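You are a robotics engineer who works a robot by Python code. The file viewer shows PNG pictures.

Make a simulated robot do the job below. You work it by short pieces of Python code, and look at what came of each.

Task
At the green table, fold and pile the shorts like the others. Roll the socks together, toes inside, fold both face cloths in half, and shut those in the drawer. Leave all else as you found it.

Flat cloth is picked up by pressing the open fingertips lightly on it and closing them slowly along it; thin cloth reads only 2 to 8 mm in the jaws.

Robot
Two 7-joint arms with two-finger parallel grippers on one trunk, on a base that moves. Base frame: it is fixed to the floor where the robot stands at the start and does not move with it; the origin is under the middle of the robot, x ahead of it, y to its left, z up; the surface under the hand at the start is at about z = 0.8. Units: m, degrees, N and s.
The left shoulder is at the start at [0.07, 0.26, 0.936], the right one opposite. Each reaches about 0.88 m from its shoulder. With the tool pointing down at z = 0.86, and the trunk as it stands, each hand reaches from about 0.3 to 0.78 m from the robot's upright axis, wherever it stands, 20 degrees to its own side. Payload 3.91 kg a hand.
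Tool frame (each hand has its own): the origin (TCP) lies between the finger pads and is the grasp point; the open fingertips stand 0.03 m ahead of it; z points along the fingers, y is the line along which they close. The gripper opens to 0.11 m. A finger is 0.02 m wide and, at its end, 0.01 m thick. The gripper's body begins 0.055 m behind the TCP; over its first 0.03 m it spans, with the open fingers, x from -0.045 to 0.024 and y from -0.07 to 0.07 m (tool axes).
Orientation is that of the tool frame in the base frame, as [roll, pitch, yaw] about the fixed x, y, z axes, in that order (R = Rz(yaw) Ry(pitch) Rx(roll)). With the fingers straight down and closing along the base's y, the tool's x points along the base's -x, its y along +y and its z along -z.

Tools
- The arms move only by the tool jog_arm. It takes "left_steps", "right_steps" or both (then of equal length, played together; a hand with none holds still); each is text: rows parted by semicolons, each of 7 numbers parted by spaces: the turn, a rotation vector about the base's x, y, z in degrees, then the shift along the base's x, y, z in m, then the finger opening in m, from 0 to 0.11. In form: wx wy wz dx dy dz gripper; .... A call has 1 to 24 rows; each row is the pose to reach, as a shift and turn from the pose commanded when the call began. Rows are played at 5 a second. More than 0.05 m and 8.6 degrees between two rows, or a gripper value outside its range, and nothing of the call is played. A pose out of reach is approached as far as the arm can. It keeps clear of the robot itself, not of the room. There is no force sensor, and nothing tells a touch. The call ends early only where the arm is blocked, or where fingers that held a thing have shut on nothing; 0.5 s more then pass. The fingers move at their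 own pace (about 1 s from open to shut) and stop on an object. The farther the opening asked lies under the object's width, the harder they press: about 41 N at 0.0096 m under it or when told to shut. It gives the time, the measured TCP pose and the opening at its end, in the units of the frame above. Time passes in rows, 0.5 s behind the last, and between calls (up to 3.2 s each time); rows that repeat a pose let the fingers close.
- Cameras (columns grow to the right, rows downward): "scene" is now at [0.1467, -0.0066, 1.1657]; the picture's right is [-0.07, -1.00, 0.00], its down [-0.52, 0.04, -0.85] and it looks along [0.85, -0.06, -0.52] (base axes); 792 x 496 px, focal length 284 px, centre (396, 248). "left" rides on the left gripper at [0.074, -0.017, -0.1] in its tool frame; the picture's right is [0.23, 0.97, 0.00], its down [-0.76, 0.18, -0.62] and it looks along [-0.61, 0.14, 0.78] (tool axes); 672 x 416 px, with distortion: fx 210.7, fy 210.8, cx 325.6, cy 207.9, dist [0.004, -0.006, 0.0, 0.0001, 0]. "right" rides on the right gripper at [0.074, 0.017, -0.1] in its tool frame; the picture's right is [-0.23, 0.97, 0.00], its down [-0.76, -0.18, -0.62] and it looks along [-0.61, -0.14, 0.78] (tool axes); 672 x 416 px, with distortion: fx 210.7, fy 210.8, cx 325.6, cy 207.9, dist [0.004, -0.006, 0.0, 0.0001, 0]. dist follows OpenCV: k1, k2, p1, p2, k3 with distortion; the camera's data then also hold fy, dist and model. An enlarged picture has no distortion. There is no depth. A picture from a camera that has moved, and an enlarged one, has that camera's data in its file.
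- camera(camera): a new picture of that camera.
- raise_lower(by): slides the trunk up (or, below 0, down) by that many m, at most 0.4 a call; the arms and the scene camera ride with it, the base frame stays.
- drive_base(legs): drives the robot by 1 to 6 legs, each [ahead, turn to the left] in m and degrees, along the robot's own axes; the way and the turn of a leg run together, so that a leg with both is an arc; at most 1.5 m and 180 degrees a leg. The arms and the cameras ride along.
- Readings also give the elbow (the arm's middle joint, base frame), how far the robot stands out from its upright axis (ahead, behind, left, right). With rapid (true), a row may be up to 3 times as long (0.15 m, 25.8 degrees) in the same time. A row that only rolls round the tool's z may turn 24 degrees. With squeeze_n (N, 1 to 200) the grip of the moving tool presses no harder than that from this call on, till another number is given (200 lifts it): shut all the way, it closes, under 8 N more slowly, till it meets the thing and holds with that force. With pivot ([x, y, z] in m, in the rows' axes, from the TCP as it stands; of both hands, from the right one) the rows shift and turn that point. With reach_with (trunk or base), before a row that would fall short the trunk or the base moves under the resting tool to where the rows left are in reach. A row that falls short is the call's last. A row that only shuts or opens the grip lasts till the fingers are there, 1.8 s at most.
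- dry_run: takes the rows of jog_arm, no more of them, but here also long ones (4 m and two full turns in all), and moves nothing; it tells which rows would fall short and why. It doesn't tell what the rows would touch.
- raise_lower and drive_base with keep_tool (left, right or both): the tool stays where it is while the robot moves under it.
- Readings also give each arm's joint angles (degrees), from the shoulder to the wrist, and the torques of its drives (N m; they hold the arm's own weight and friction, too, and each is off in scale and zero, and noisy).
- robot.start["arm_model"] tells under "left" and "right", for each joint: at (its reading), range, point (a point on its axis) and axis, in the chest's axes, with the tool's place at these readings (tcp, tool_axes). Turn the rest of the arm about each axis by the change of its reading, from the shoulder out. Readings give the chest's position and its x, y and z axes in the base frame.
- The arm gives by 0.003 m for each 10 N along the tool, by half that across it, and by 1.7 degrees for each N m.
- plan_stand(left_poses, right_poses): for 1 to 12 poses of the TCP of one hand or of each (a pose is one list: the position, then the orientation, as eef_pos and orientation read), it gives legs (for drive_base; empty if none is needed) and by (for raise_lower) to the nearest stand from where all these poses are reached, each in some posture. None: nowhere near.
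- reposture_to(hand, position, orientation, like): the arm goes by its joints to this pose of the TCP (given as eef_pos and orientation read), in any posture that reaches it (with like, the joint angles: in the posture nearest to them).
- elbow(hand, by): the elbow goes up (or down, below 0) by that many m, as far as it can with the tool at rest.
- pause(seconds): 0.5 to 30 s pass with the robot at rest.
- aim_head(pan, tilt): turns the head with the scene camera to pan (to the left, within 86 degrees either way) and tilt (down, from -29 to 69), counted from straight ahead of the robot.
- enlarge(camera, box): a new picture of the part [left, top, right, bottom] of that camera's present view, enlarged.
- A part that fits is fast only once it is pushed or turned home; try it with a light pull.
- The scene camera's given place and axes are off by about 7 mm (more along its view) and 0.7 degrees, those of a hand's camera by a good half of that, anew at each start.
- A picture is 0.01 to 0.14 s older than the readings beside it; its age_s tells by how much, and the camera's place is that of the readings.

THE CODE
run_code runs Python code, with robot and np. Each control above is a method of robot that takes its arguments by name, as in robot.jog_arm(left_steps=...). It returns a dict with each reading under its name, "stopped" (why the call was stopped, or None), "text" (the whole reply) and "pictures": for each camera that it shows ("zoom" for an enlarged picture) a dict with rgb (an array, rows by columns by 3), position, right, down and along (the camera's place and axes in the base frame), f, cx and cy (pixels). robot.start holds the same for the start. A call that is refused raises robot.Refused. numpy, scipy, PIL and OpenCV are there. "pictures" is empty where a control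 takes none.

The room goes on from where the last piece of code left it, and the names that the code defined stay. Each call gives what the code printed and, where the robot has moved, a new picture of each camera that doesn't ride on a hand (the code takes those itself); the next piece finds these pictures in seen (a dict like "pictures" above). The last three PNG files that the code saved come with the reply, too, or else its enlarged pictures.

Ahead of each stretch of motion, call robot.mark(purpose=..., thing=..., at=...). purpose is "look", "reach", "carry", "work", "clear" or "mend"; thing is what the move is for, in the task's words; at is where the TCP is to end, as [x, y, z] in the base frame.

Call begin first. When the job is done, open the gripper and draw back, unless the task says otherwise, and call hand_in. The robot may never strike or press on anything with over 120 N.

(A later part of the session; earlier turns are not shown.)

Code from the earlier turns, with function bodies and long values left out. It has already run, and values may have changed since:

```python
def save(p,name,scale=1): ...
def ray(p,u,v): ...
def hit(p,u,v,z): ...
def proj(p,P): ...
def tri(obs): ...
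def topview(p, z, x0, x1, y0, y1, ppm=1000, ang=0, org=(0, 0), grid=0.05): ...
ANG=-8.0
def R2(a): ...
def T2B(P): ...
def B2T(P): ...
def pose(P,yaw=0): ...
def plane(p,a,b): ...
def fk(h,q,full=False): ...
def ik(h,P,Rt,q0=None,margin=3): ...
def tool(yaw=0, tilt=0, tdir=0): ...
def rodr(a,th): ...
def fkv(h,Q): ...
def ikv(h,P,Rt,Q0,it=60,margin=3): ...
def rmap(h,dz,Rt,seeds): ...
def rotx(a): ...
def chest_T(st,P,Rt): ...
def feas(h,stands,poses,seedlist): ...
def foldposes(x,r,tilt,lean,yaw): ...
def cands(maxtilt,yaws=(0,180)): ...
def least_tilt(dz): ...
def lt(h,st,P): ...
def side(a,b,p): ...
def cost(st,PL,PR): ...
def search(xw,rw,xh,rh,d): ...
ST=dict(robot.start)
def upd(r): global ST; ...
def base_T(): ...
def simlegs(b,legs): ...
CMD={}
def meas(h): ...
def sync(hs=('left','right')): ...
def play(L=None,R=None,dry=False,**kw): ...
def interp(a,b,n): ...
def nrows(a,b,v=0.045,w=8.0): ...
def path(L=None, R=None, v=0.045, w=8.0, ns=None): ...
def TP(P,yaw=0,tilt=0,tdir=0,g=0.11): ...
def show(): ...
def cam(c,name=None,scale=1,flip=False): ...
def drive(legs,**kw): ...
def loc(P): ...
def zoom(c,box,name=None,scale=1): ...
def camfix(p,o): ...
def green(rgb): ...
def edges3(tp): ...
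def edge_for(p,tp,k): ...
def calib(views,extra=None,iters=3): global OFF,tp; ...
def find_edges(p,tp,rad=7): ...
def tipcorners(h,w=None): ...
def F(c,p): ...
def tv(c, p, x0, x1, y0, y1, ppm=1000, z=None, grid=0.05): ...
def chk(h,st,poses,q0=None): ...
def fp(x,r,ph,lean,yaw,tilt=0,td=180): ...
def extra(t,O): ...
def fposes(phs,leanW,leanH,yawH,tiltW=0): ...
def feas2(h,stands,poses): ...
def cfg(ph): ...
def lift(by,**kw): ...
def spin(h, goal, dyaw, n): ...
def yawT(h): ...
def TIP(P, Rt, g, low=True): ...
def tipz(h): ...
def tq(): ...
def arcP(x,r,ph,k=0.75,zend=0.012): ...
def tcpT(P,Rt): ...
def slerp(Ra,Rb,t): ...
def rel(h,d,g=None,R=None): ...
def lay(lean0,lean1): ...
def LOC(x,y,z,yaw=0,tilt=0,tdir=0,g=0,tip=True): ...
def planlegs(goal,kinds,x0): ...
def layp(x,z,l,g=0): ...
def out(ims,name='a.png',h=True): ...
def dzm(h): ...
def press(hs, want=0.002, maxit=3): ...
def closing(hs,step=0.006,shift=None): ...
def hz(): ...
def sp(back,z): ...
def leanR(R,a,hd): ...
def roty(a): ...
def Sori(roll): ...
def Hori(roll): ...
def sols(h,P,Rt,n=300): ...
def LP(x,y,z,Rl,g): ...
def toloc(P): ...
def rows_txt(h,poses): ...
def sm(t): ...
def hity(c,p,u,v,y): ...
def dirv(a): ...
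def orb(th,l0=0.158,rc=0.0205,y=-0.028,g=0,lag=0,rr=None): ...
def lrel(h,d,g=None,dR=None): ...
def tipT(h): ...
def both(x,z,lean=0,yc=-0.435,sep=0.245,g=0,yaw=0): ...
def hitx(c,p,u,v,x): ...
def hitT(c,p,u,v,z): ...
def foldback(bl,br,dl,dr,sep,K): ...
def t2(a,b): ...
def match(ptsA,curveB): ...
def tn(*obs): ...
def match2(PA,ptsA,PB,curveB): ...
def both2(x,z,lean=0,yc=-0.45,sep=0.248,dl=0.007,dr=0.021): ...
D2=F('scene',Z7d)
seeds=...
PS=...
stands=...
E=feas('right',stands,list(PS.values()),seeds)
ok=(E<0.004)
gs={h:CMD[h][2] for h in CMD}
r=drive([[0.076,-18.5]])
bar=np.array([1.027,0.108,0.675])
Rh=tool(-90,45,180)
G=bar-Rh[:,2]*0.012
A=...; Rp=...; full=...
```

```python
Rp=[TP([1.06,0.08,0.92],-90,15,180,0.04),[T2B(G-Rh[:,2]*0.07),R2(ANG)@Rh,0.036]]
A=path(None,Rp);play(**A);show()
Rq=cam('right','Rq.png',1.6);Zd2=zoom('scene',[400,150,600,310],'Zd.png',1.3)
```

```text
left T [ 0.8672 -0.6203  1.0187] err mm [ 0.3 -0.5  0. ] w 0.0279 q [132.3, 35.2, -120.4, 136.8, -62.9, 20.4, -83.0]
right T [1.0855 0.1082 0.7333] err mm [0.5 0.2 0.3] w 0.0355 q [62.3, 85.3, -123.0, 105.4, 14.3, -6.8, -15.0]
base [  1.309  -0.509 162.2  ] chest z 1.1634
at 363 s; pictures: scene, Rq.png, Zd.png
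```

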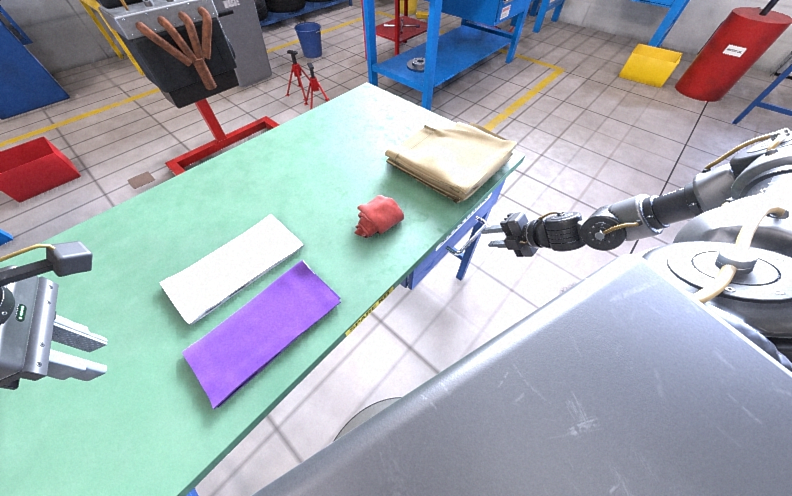

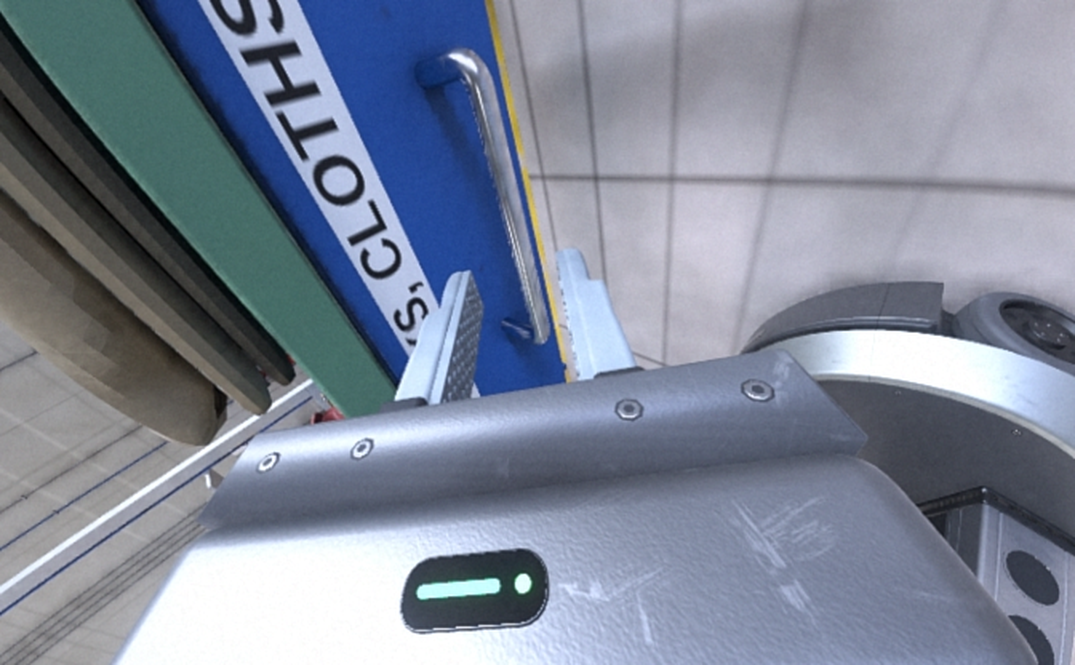

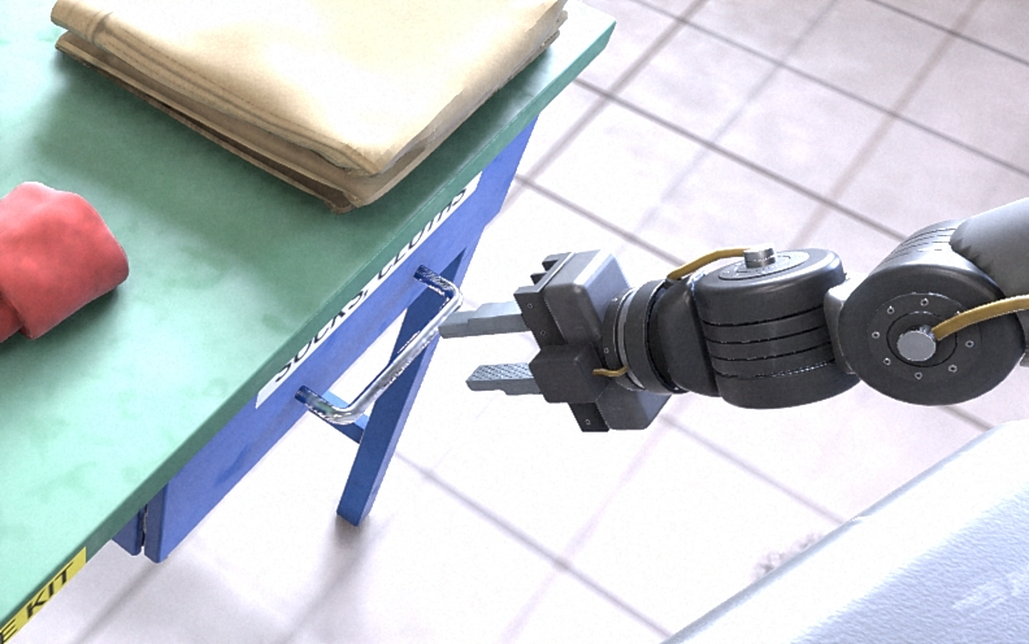

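```python
Hq=F('right',Rq);S2=F('scene',Zd2)
def tt(*obs):
    X,res=tri([(p,a[0]/s,a[1]/s) for p,a,s in obs]);return B2T(X).round(4),res
print('postR',tt((Hq,(422,73),1.6),(S2,(421,270),1.3),(D2,(690,257),1.5)))
print('postL',tt((Hq,(508,323),1.6),(S2,(302,393),1.3),(D2,(380,252),1.5)))
print('barR',tt((Hq,(470,62),1.6),(S2,(456,294),1.3),(D2,(686,331),1.5)))
print('barL',tt((Hq,(541,337),1.6),(S2,(343,416),1.3),(D2,(377,327),1.5)))
# bar centre line: plane from hand camera x plane from scene camera
def plane(p,a,b,s):
    n=np.cross(ray(p,a[0]/s,a[1]/s),ray(p,b[0]/s,b[1]/s));n/=np.linalg.norm(n);return B2T(n),B2T(n)@B2T(p['position'])
n1,d1=plane(Hq,(487,105),(537,305),1.6);n2,d2=plane(S2,(448,313),(365,399),1.3);n3,d3=plane(D2,(420,331),(650,334),1.5)
for (na,da),(nb,db) in [((n1,d1),(n2,d2)),((n1,d1),(n3,d3))]: print(np.linalg.solve(np.array([na,nb,[0,1,0]]),[da,db,0.108]))
```

```text
postR (array([0.988 , 0.1875, 0.6775]), array([0.0006, 0.0007, 0.0012]))
postL (array([0.9873, 0.0278, 0.6742]), array([0.0015, 0.0016, 0.0024]))
barR (array([1.0236, 0.1861, 0.675 ]), array([0.0005, 0.0015, 0.0017]))
barL (array([1.0245, 0.0315, 0.6746]), array([0.0007, 0.0012, 0.0017]))
[1.02695915 0.108      0.67430152]
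[1.0277313  0.108      0.67495874]
at 363 s; pictures: none, as the robot has not moved
```

```python
bar=np.array([1.0272,0.108,0.6746]);G=bar-Rh[:,2]*0.012
RhB=R2(ANG)@Rh
A=path(None,[[T2B(G),RhB,0.036]],v=0.025);A['R']+=[[T2B(G),RhB,0.0]]*2
play(**A);show();print(tq() if callable(tq) else '')
robot.mark(purpose='work',thing='drawer',at=list(map(float,T2B(G+[0.25,0,0]))))
def pull(ds):
    play(R=[[T2B(G+[d,0,0]),RhB,0.0] for d in ds]);e=B2T(np.array(ST['right_eef_pos']))-(G+[ds[-1],0,0]);print(ds[-1],(e*1000).round(1),ST['right_width']);return e
e=pull([0.004,0.009,0.015])
if abs(e[0])<0.008:
    e=pull([0.03,0.055,0.085,0.115,0.145,0.175,0.2,0.22,0.235])
Rq=cam('right','Rq.png',1.6);Zd2=zoom('scene',[380,150,660,380],'Zd.png',1.3)
```

```text
left T [ 0.8672 -0.6205  1.0188] err mm [ 0.3 -0.8  0.1] w 0.0279 q [132.3, 35.2, -120.4, 136.8, -62.9, 20.4, -83.0]
right T [1.0353 0.1068 0.6837] err mm [-0.5 -1.1  0.6] w 0.0117 q [57.7, 73.6, -122.1, 94.4, 18.7, -7.5, -10.4]
base [  1.309  -0.509 162.2  ] chest z 1.1634
    left tipz 0.9888 dz mm 0.1 tq [16.9, -3.49, 4.18, -2.79, 0.03, 0.09, -0.15]
    right tipz 0.6513 dz mm 0.6 tq [6.74, 11.5, 3.38, 1.06, 0.99, 0.3, -0.07]
None
0.015 [ 0.2 -1.1  0.6] 0.0117
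0.235 [-0.1 -0.5  0.6] 0.0117
at 368 s; pictures: scene, Rq.png, Zd.png
```

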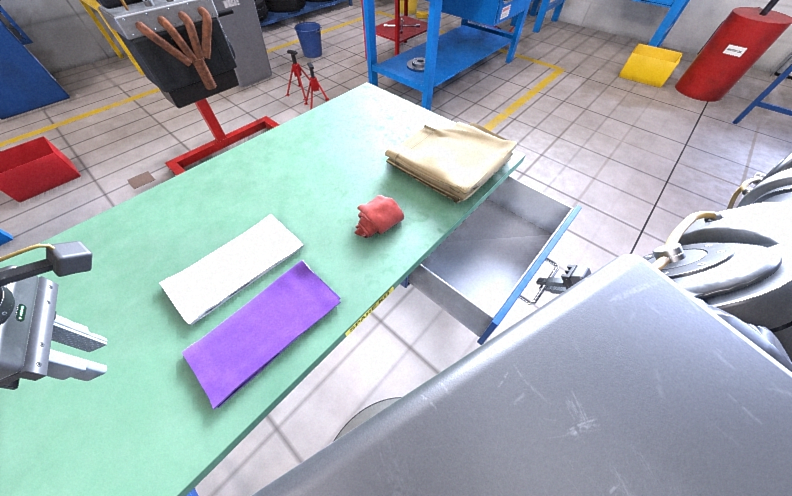

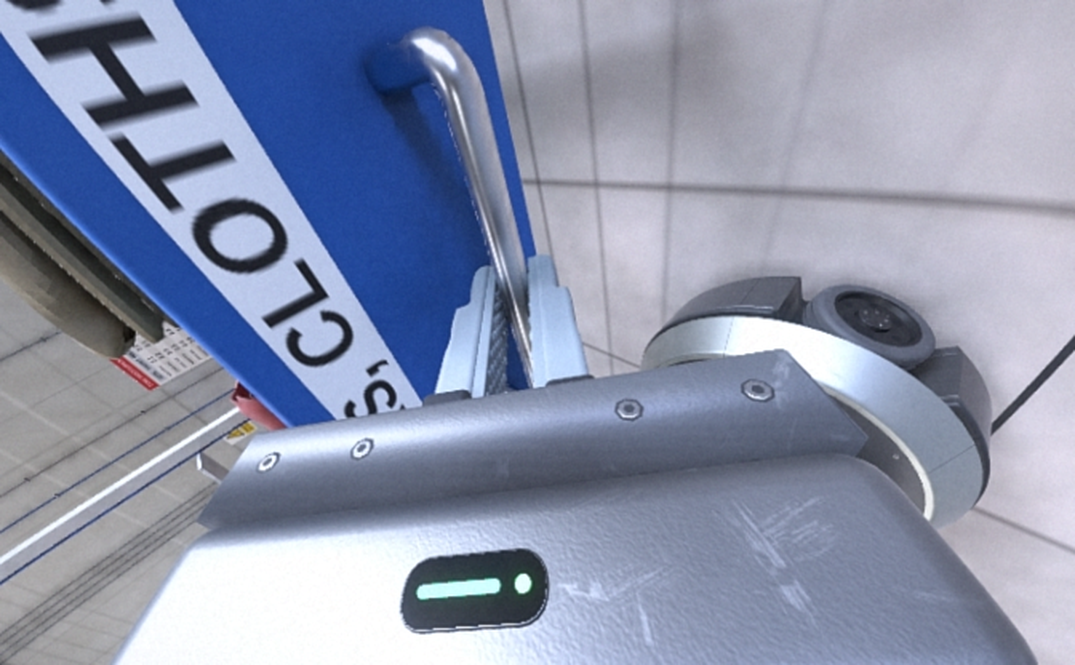

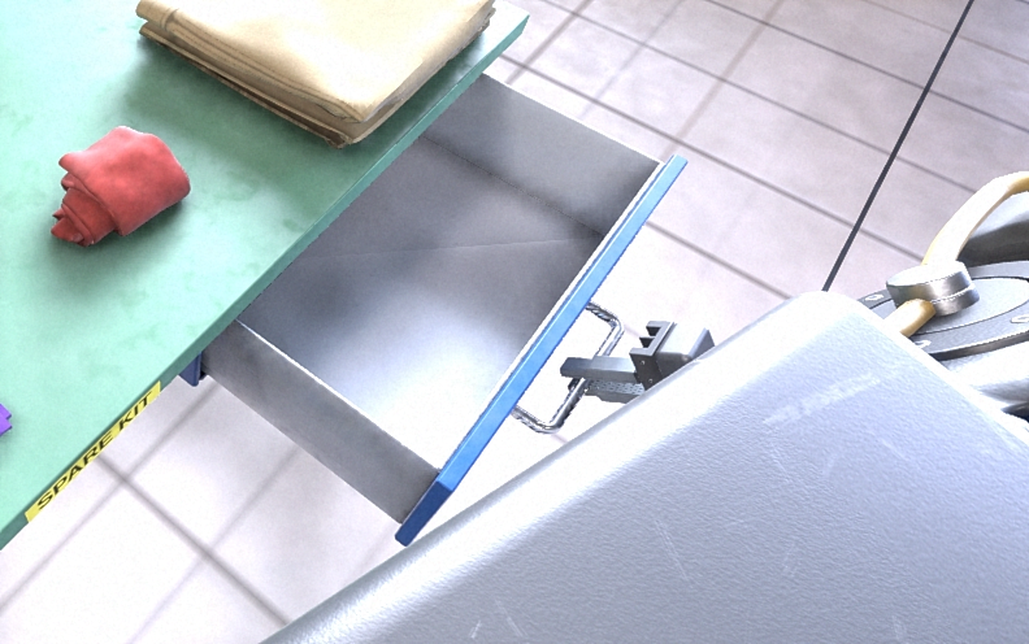

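```python
robot.mark(purpose='work',thing='drawer',at=list(map(float,T2B(G+[0.33,0,0]))))
dop=0.235
for ds in ([0.247,0.26,0.27],[0.28,0.29],[0.30,0.308],[0.317,0.325],[0.333,0.34]):
    e=pull(ds);dop=ds[-1]+e[0]
    if e[0]<-0.0025: break
print(dop);tq()
Rq=cam('right','Rq.png',1.2);Zd2=zoom('scene',[380,150,660,380],'Zd.png',1.5)
```

```text
0.27 [ 0.2 -0.4  0.7] 0.0117
0.29 [ 0.3 -0.5  0.6] 0.0117
0.308 [-0.6 -0.3  0.6] 0.0117
0.325 [-0.5 -0.3  0.6] 0.0117
0.34 [-0.4 -0.2  0.8] 0.0117
0.3396027841273472
    left tipz 0.989 dz mm 0.3 tq [17.52, -4.61, 4.48, -3.44, 0.18, -0.03, -0.12]
    right tipz 0.6515 dz mm 0.8 tq [-4.67, 21.58, -4.64, -0.09, 0.81, 0.3, -0.09]
at 372 s; pictures: scene, Rq.png, Zd.png
```

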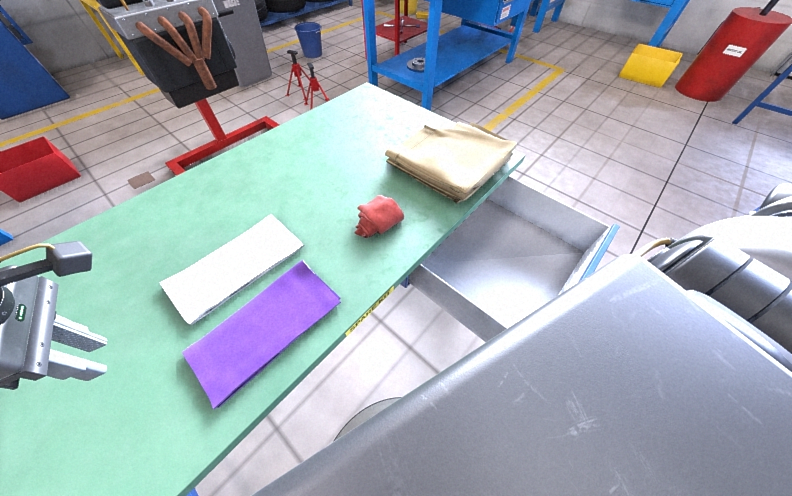

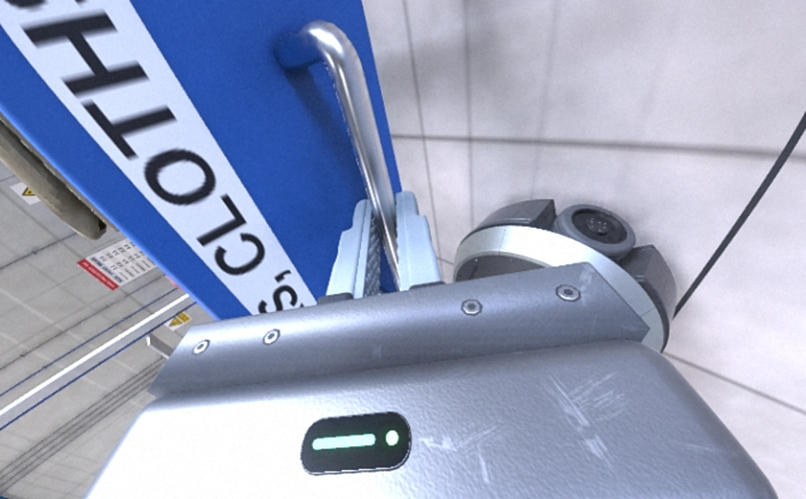

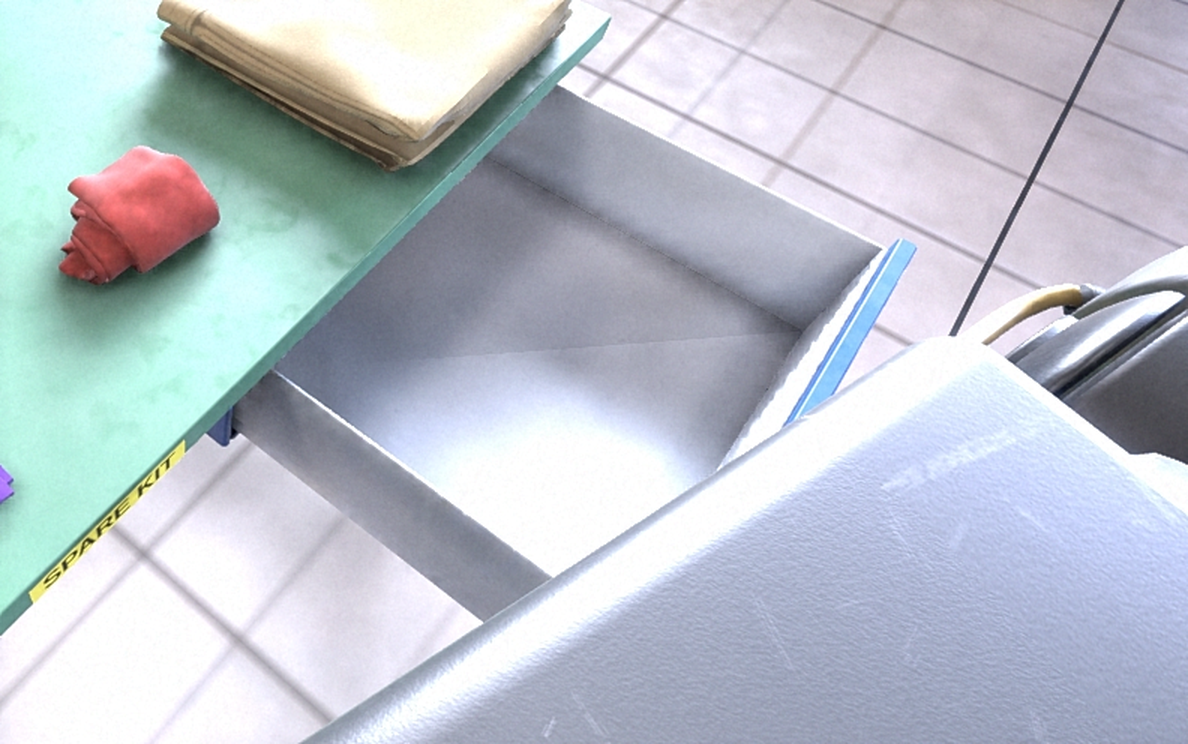

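```python
def hity(c,p,u,v,y):
    p=F(c,p);o=B2T(p['position']);d=B2T(ray(p,u,v));return (o+d*(y-o[1])/d[1]).round(3)
print('front top',hity('scene',Zd2,915/1.5,246/1.5,0.342),hity('scene',Zd2,897/1.5,240/1.5,0.342))
for y in (0.32,0.33): print(y,'wall top',hity('scene',Zd2,880/1.5,250/1.5,y),hity('scene',Zd2,560/1.5,86/1.5,y),'floor',hity('scene',Zd2,802/1.5,332/1.5,y),hity('scene',Zd2,490/1.5,158/1.5,y))
for y in (-0.105,-0.115): print(y,'near top',hity('scene',Zd2,275/1.5,370/1.5,y),hity('scene',Zd2,550/1.5,578/1.5,y),'bottom',hity('scene',Zd2,240/1.5,430/1.5,y),hity('scene',Zd2,485/1.5,620/1.5,y))
Zc=zoom('scene',[150,190,420,420],'Zc.png',1.5)
out(tv('scene',Zc,0.58,1.0,-0.65,0.0,1800,z=0.806),'Ctv.png')
```

```text
front top [1.323 0.342 0.765] [1.31  0.342 0.763]
0.32 wall top [1.303 0.32  0.763] [1.    0.32  0.766] floor [1.303 0.32  0.641] [0.96  0.32  0.642]
0.33 wall top [1.304 0.33  0.756] [0.997 0.33  0.758] floor [1.305 0.33  0.632] [0.956 0.33  0.633]
-0.105 near top [ 0.992 -0.105  0.741] [ 1.24  -0.105  0.734] bottom [ 0.963 -0.105  0.606] [ 1.226 -0.105  0.608]
-0.115 near top [ 0.998 -0.115  0.759] [ 1.239 -0.115  0.752] bottom [ 0.97  -0.115  0.628] [ 1.225 -0.115  0.631]
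at 372 s; pictures: Zc.png, Ctv.png
```

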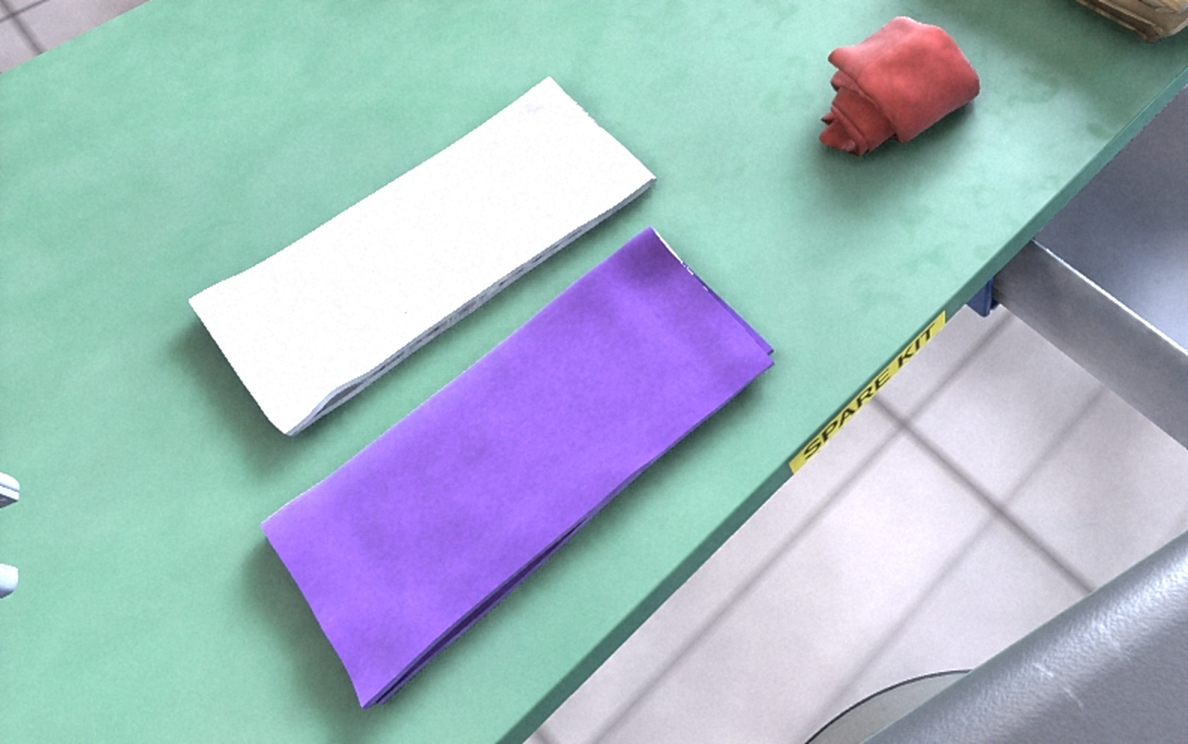

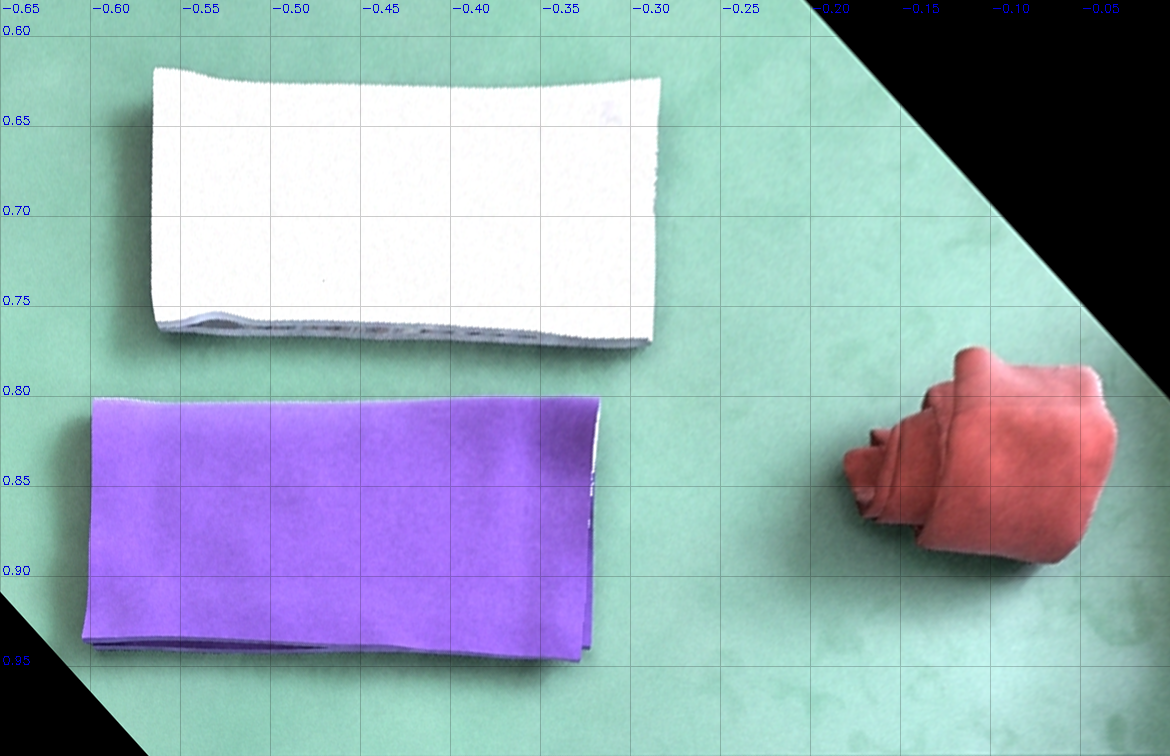

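```python
Go=G+[0.34,0,0]
def mkpick(xc,ye,yaw): 
    Rt=tool(yaw,4,-90);return Rt,np.array([xc,ye-0.008,0.7995])
for yaw in (-176,4):
    Rt,Pp=mkpick(0.875,-0.323,yaw)
    ym=-130 if yaw<0 else -50
    Rp=[[T2B(Go),RhB,0.036],[T2B(Go-Rh[:,2]*0.05),RhB,0.036],TP([1.37,0.13,0.84],-90,25,180,0.038),TP([1.17,0.13,0.90],(ym-90)/2,8,200,0.038),TP([0.98,-0.15,0.95],ym,4,-90,0.038),TIP(Pp+[0,0,0.06],Rt,0.038),TIP(Pp,Rt,0.038)]
    A=path(None,Rp);print(yaw,len(A['R']),play(dry=True,**A))
    Rp+=[TIP([0.88,-0.33,0.95],tool(yaw,4,-90),0),TIP([0.91,-0.27,1.10],tool(yaw,4,-90),0),TIP([1.03,-0.07,1.10],tool(yaw,12,-90),0),TIP([1.075,-0.04,0.92],tool(yaw,15,-90),0),TIP([1.075,0.18,0.655],tool(yaw,12,-90),0)]
    A=path(None,Rp);print(yaw,len(A['R']),play(dry=True,**A))
```

```text
-176 27 right hand would fall short: row 19, 20, 21, 22, 23, 24 (row 19: joint 1, 2 at its end (1 is at the shoulder); short by 0.037 m and 8.0 degrees; another posture of the arm reaches the last pose; with reach_with the robot looks for a place from which the rows are in reach)
-176 54 right hand would fall short: row 10, 11, 12, 13, 14, 15, 16, 17, 23, 24 (row 10: joint 1, 2 at its end (1 is at the shoulder); short by 0.073 m and 16.0 degrees; another posture of the arm reaches the last pose; with reach_with the robot looks for a place from which the rows are in reach)
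4 28 right hand would fall short: row 18, 19, 20, 21, 22, 23, 24 (row 18: joint 1, 2 at its end (1 is at the shoulder); short by 0.027 m and 6.0 degrees; another posture of the arm reaches the last pose; with reach_with the robot looks for a place from which the rows are in reach)
4 55 right hand would fall short: row 10, 11, 12, 13, 14, 15, 16, 17, 23, 24 (row 10: joint 1, 2 at its end (1 is at the shoulder); short by 0.058 m and 14.0 degrees; another posture of the arm reaches the last pose; with reach_with the robot looks for a place from which the rows are in reach)
at 372 s; pictures: scene
```

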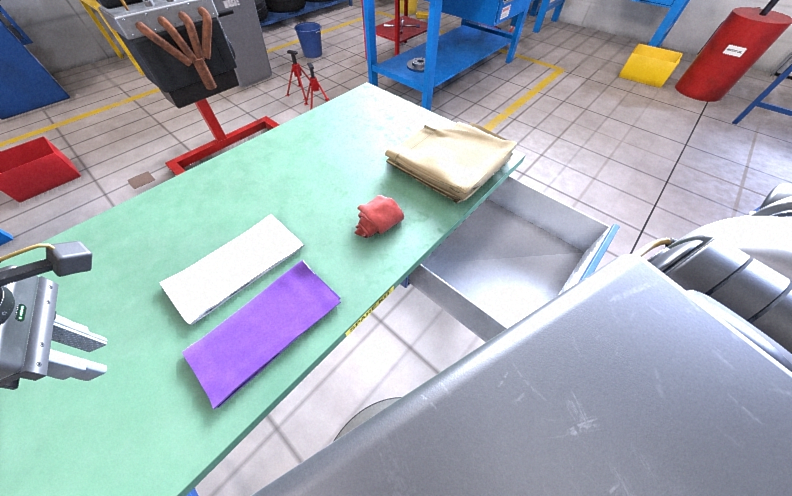

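```python
show();print(ST['right_elbow'],B2T(np.array(ST['right_elbow'])))
Rt,Pp=mkpick(0.875,-0.323,-176)
end=[TIP(Pp+[0,0,0.06],Rt,0.038),TIP(Pp,Rt,0.038)]
st=[[T2B(Go),RhB,0.036],[T2B(Go-Rh[:,2]*0.04),RhB,0.036]]
routes={
'a':[TP([1.39,0.12,0.81],-90,45,180,0.038),TP([1.2,0.11,0.82],-90,40,180,0.038),TP([1.08,0.05,0.86],-90,25,180,0.038),TP([0.98,-0.15,0.95],-130,4,-90,0.038)],
'b':[TP([1.39,0.16,0.81],-90,35,180,0.038),TP([1.2,0.2,0.83],-90,20,180,0.038),TP([1.06,0.08,0.92],-90,10,180,0.038),TP([0.96,-0.15,0.96],-130,4,-90,0.038)],
'c':[TP([1.39,0.12,0.81],-90,30,180,0.038),TP([1.2,0.08,0.81],-90,5,180,0.038),TP([1.07,-0.03,0.85],-100,0,180,0.038),TP([0.99,-0.22,0.90],-140,0,-90,0.038)],
'd':[TP([1.39,0.2,0.82],-90,35,180,0.038),TP([1.2,0.27,0.9],-90,25,180,0.038),TP([1.0,0.15,0.98],-90,15,180,0.038),TP([0.88,-0.12,0.98],-130,4,-90,0.038)],
}
for k,v in routes.items():
    A=path(None,st+v+end);print(k,len(A['R']),play(dry=True,**A)[:260])
```

```text
left T [ 0.8671 -0.6204  1.019 ] err mm [ 0.2 -0.6  0.3] w 0.0279 q [132.2, 35.2, -120.4, 136.8, -62.9, 20.3, -83.0]
right T [1.3753 0.1078 0.6839] err mm [-0.4 -0.2  0.8] w 0.0117 q [-2.8, 81.0, -116.1, 83.0, 72.8, 8.5, -12.9]
base [  1.309  -0.509 162.2  ] chest z 1.1638
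[1.452, -0.098, 1.078] [1.4515082  0.10503307 1.078     ]
a 28 every row is in reach
b 29 right hand would fall short: row 18, 19, 20, 21, 22, 23, 24 (row 18: joint 1, 2 at its end (1 is at the shoulder); short by 0.007 m and 1.0 degrees; another posture of the arm reaches the last pose; with reach_with the robot looks for a place from which the ro
c 26 every row is in reach
d 32 right hand would fall short: row 18, 19, 20, 21, 22, 23, 24 (row 18: joint 1, 2 at its end (1 is at the shoulder); short by 0.004 m and 0.0 degrees; another posture of the arm reaches the last pose; with reach_with the robot looks for a place from which the ro
at 372 s; pictures: scene
```

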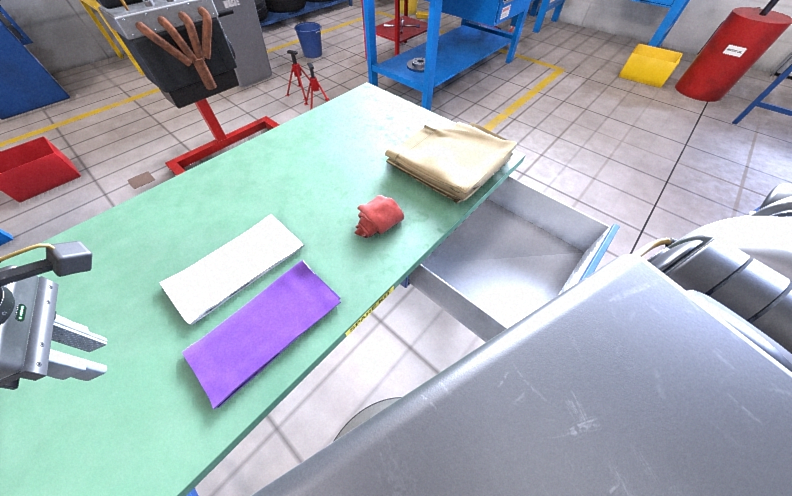

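```python
Rt,Pp=mkpick(0.875,-0.323,-176)
v=[TP([1.39,0.11,0.825],-90,28,180,0.038),TP([1.2,0.06,0.825],-90,5,180,0.038),TP([1.07,-0.04,0.86],-105,0,180,0.038),TP([0.98,-0.22,0.90],-145,2,-90,0.038),TIP(Pp+[0,0,0.06],Rt,0.038)]
A=path(None,st+v,v=0.048,w=8.4,ns=[2,0,0,0,0,0,0]);t=play(dry=True,**A);print(len(A['R']),t)
B=path(None,st+v+[TIP(Pp,Rt,0.038),TIP([0.88,-0.33,0.95],tool(-176,4,-90),0),TIP([0.91,-0.27,1.10],tool(-178,4,-90),0),TIP([1.03,-0.07,1.10],tool(-180,12,-90),0),TIP([1.075,-0.04,0.92],tool(-180,15,-90),0),TIP([1.075,0.18,0.655],tool(-180,12,-90),0)]);print(play(dry=True,**B))
```

```text
24 every row is in reach
every row is in reach
at 372 s; pictures: scene
```

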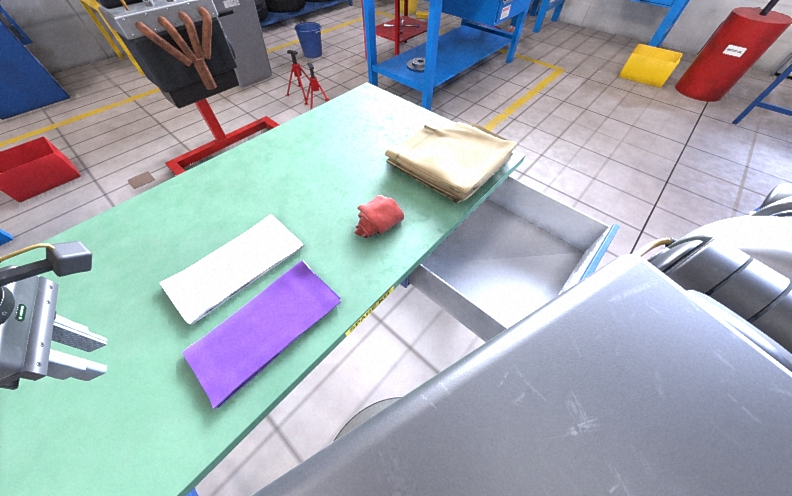

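```python
robot.mark(purpose='reach',thing='purple face cloth',at=list(map(float,A['R'][-1][0])))
play(**A);show()
Rq=cam('right','Rq.png',1.2);ZR=zoom('right',[180,40,500,260],'ZR.png',1.5)
out(tv('right',ZR,0.78,0.97,-0.42,-0.27,4000,z=0.807,grid=0.01),'Ctv.png')
```

```text
left T [ 0.8667 -0.6212  1.0185] err mm [-0.3 -1.4 -0.2] w 0.0279 q [132.3, 35.2, -120.5, 136.8, -62.8, 20.3, -82.9]
right T [ 0.8745 -0.3308  0.8916] err mm [-0.8 -1.8  0.1] w 0.0388 q [98.9, 7.9, -104.6, 102.6, -71.3, 6.9, 162.9]
base [  1.309  -0.509 162.2  ] chest z 1.1637
at 380 s; pictures: scene, Rq.png, ZR.png, Ctv.png
```

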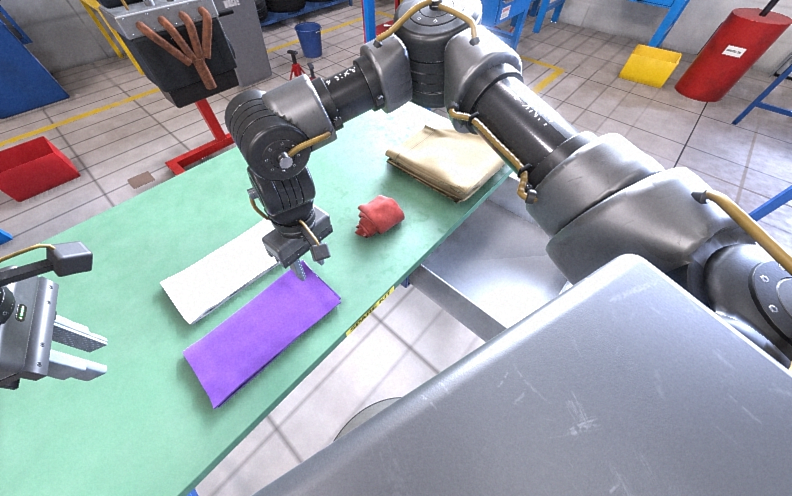

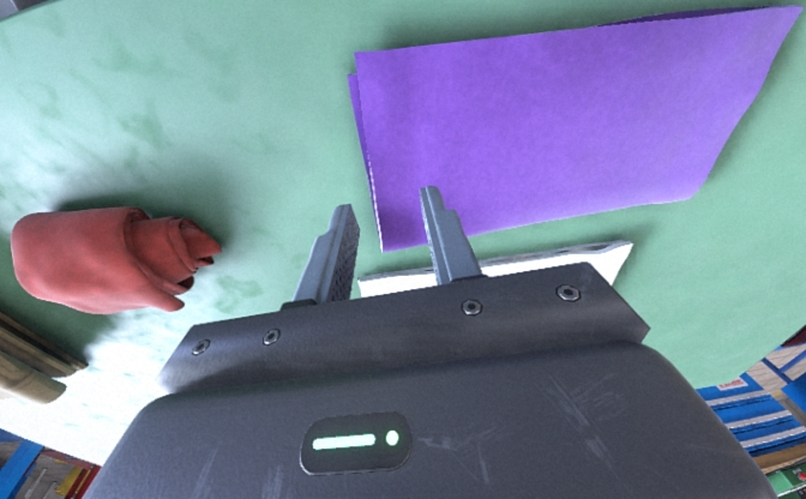

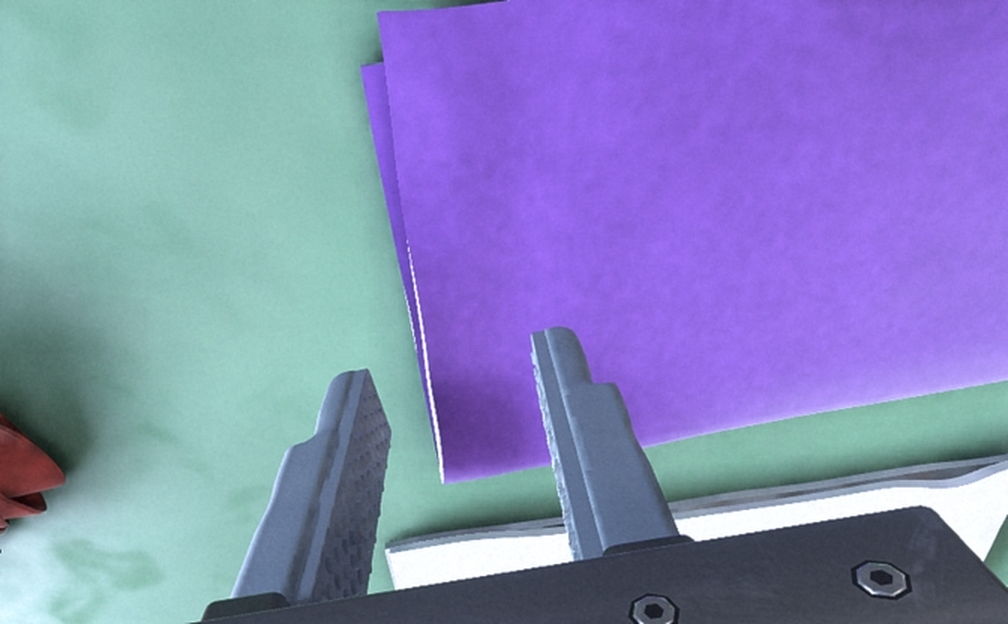

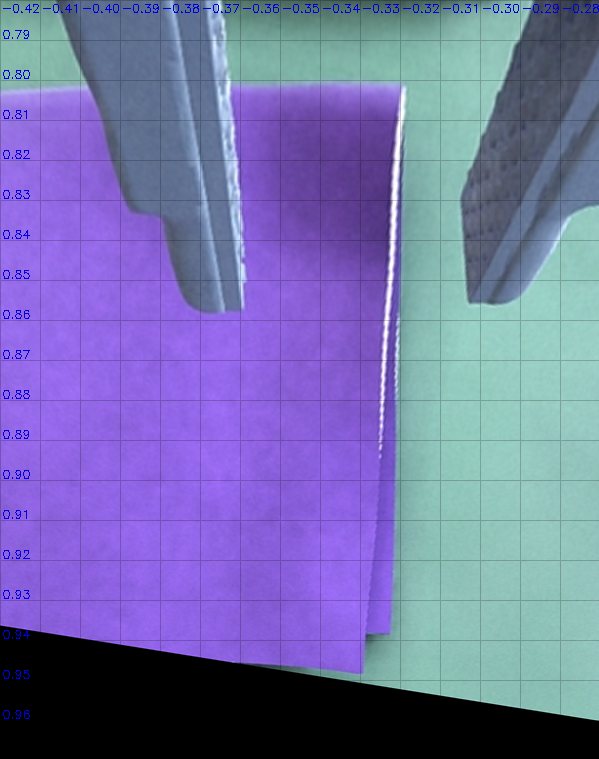

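```python
Rt=tool(-178,6,-90);Pp=np.array([0.874,-0.333,0.799])
A=path(None,[TIP(Pp+[0,0,0.014],Rt,0.046),TIP(Pp,Rt,0.046)],v=[0.03,0.008]);play(**A);show()
press(['right']);print(dzm('right'))
ZR0=zoom('right',[220,60,460,260],'ZR0.png',1.2)
robot.mark(purpose='work',thing='purple face cloth',at=list(map(float,CMD['right'][0])))
closing(['right'],step=0.005,shift={'right':[0,-0.012,0]});show()
ZR=zoom('right',[220,60,460,260],'ZR.png',1.4)
```

```text
left T [ 0.8673 -0.6206  1.019 ] err mm [ 0.4 -0.9  0.3] w 0.0279 q [132.4, 35.2, -120.5, 136.8, -62.8, 20.4, -83.0]
right T [ 0.8746 -0.331   0.8339] err mm [ 0.4 -1.2  1.6] w 0.0466 q [92.9, 8.3, -108.4, 100.0, -66.0, 1.6, 161.3]
base [  1.309  -0.509 162.2  ] chest z 1.1634
0.0015805252487413046
left T [ 0.8678 -0.6207  1.019 ] err mm [ 0.9 -1.   0.3] w 0.0279 q [132.3, 35.2, -120.5, 136.8, -62.8, 20.4, -83.0]
right T [ 0.874  -0.3421  0.8356] err mm [-0.  -0.2  3.3] w 0.0065 q [92.8, 6.7, -107.9, 99.2, -66.6, 1.7, 162.5]
base [  1.309  -0.509 162.2  ] chest z 1.1633
at 383 s; pictures: scene, ZR0.png, ZR.png
```

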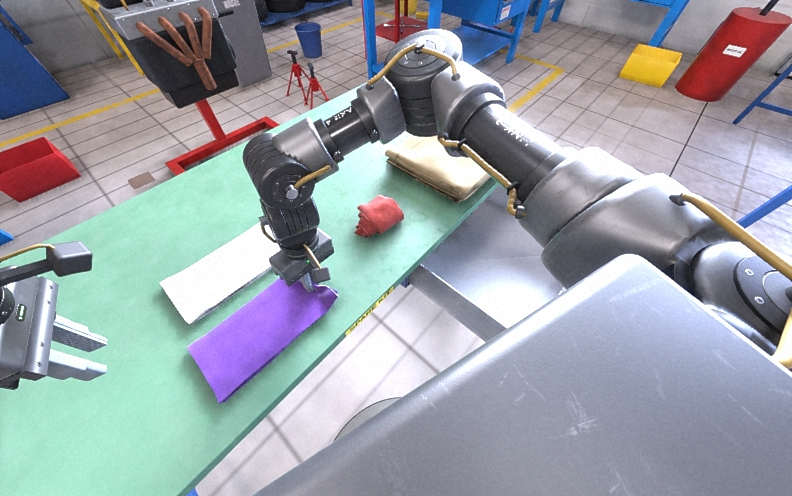

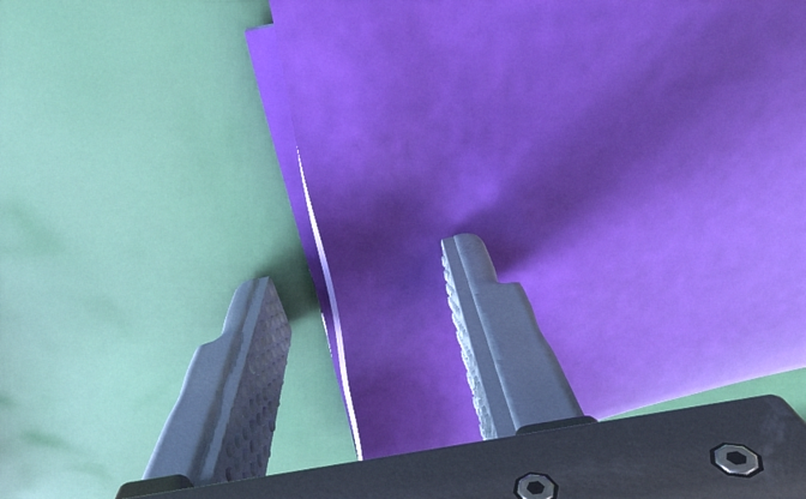

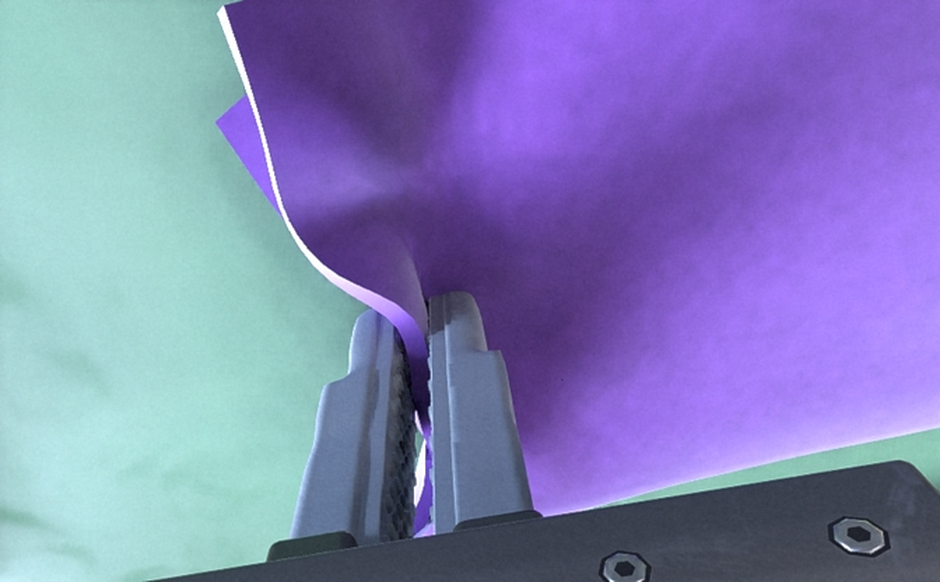

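```python
A=path(None,[TIP([0.874,-0.347,0.83],tool(-178,8,-90),0),TIP([0.876,-0.36,0.92],tool(-178,12,-90),0)],v=[0.016,0.03]);t=play(dry=True,**A);print(t)
robot.mark(purpose='carry',thing='purple face cloth',at=list(map(float,T2B([1.075,0.18,0.685]))))
play(**A);show()
ZR=zoom('right',[150,0,550,260],'ZR.png',1.4);Zs=zoom('scene',[170,200,390,420],'Zs.png',1.3);Lq=cam('left','Lq.png',1.3)
```

```text
every row is in reach
left T [ 0.867  -0.6207  1.0188] err mm [ 0.1 -0.9  0.1] w 0.0279 q [132.3, 35.2, -120.5, 136.8, -62.8, 20.4, -83.0]
right T [ 0.8757 -0.3548  0.9512] err mm [-0.4 -1.  -0.3] w 0.0061 q [103.0, 10.6, -98.8, 105.1, -69.0, 13.3, 167.2]
base [  1.309  -0.509 162.2  ] chest z 1.1634
at 386 s; pictures: scene, ZR.png, Zs.png, Lq.png
```

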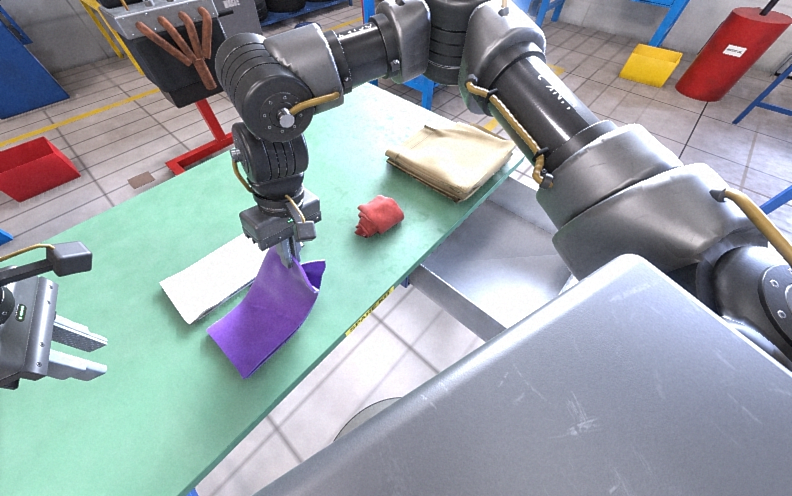

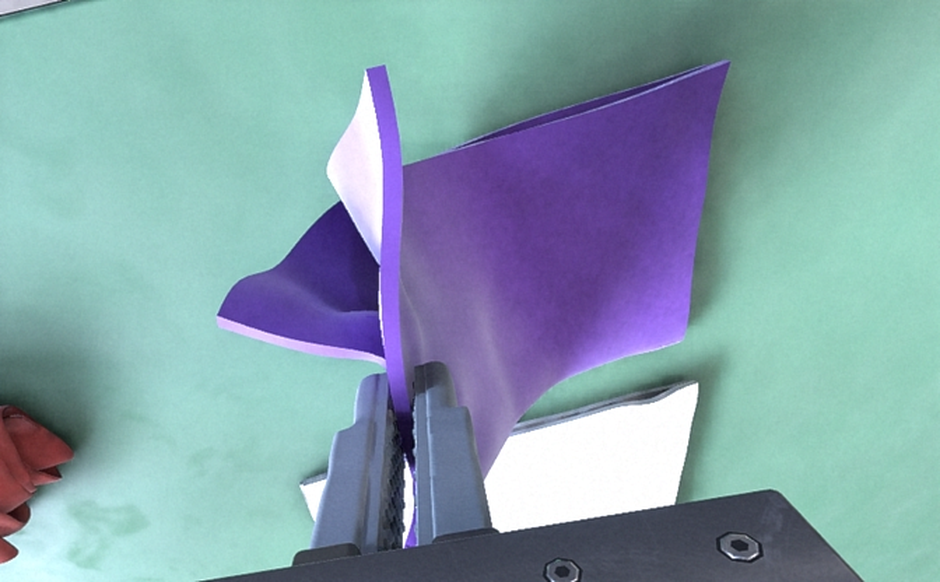

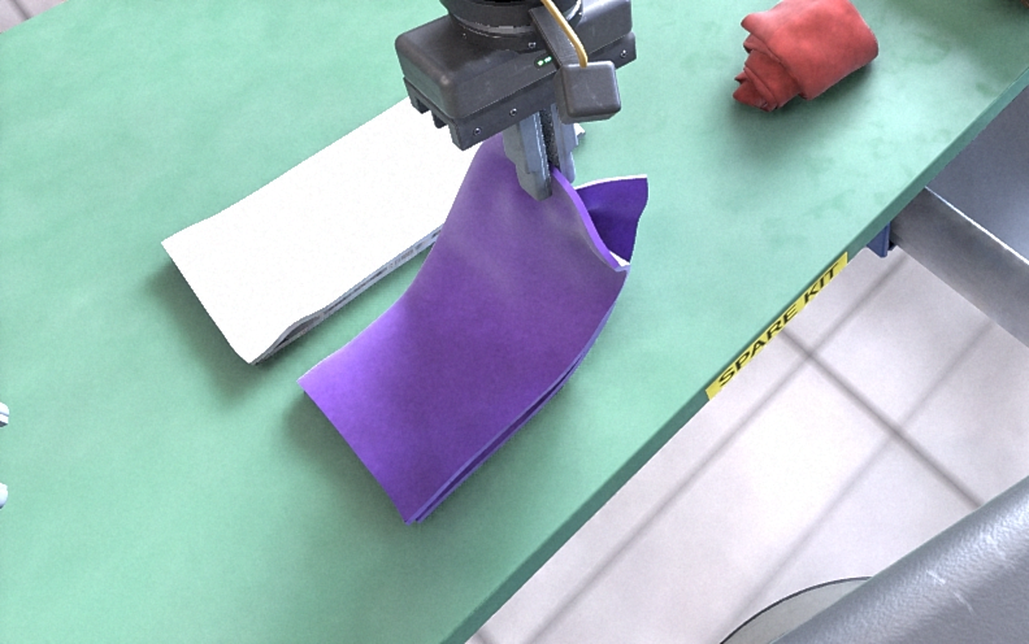

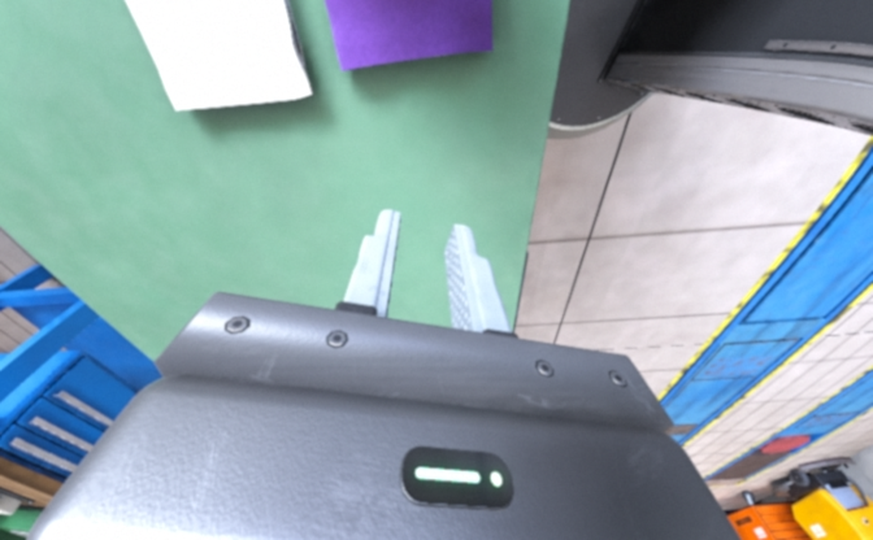

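```python
best=None
for mid in ([0.96,-0.19,1.10],[0.94,-0.17,1.115],[0.92,-0.15,1.13]):
    Rp=[TIP([0.882,-0.345,1.02],tool(-178,10,-90),0),TIP([0.895,-0.30,1.10],tool(-178,8,-90),0),TIP(mid,tool(-180,8,-90),0),TIP([1.04,-0.06,1.09],tool(-180,12,-90),0),TIP([1.08,-0.035,1.04],tool(-180,12,-90),0),TIP([1.08,-0.04,0.95],tool(-180,12,-90),0)]
    A=path(None,Rp,v=[0.035,0.035,0.035,0.033,0.025,0.025]);t=play(dry=True,**A);print(mid,len(A['R']),t[:250])
    if 'fall short:' not in t: best=A;break
if best:
    play(**best);show()
    Rq=cam('right','Rq.png',1.4);Zs=zoom('scene',[380,100,660,380],'Zs.png',1.4)
```

```text
[0.96, -0.19, 1.1] 22 every row is in reach
left T [ 0.867  -0.6202  1.0189] err mm [ 0.2 -0.4  0.2] w 0.0279 q [132.2, 35.2, -120.5, 136.8, -62.8, 20.3, -82.9]
right T [ 1.0797 -0.0339  0.9811] err mm [-0.3 -0.1 -0.3] w 0.0061 q [134.4, 67.2, -129.4, 131.3, -72.8, 22.3, 134.2]
base [  1.309  -0.509 162.2  ] chest z 1.1642
at 391 s; pictures: scene, Rq.png, Zs.png
```

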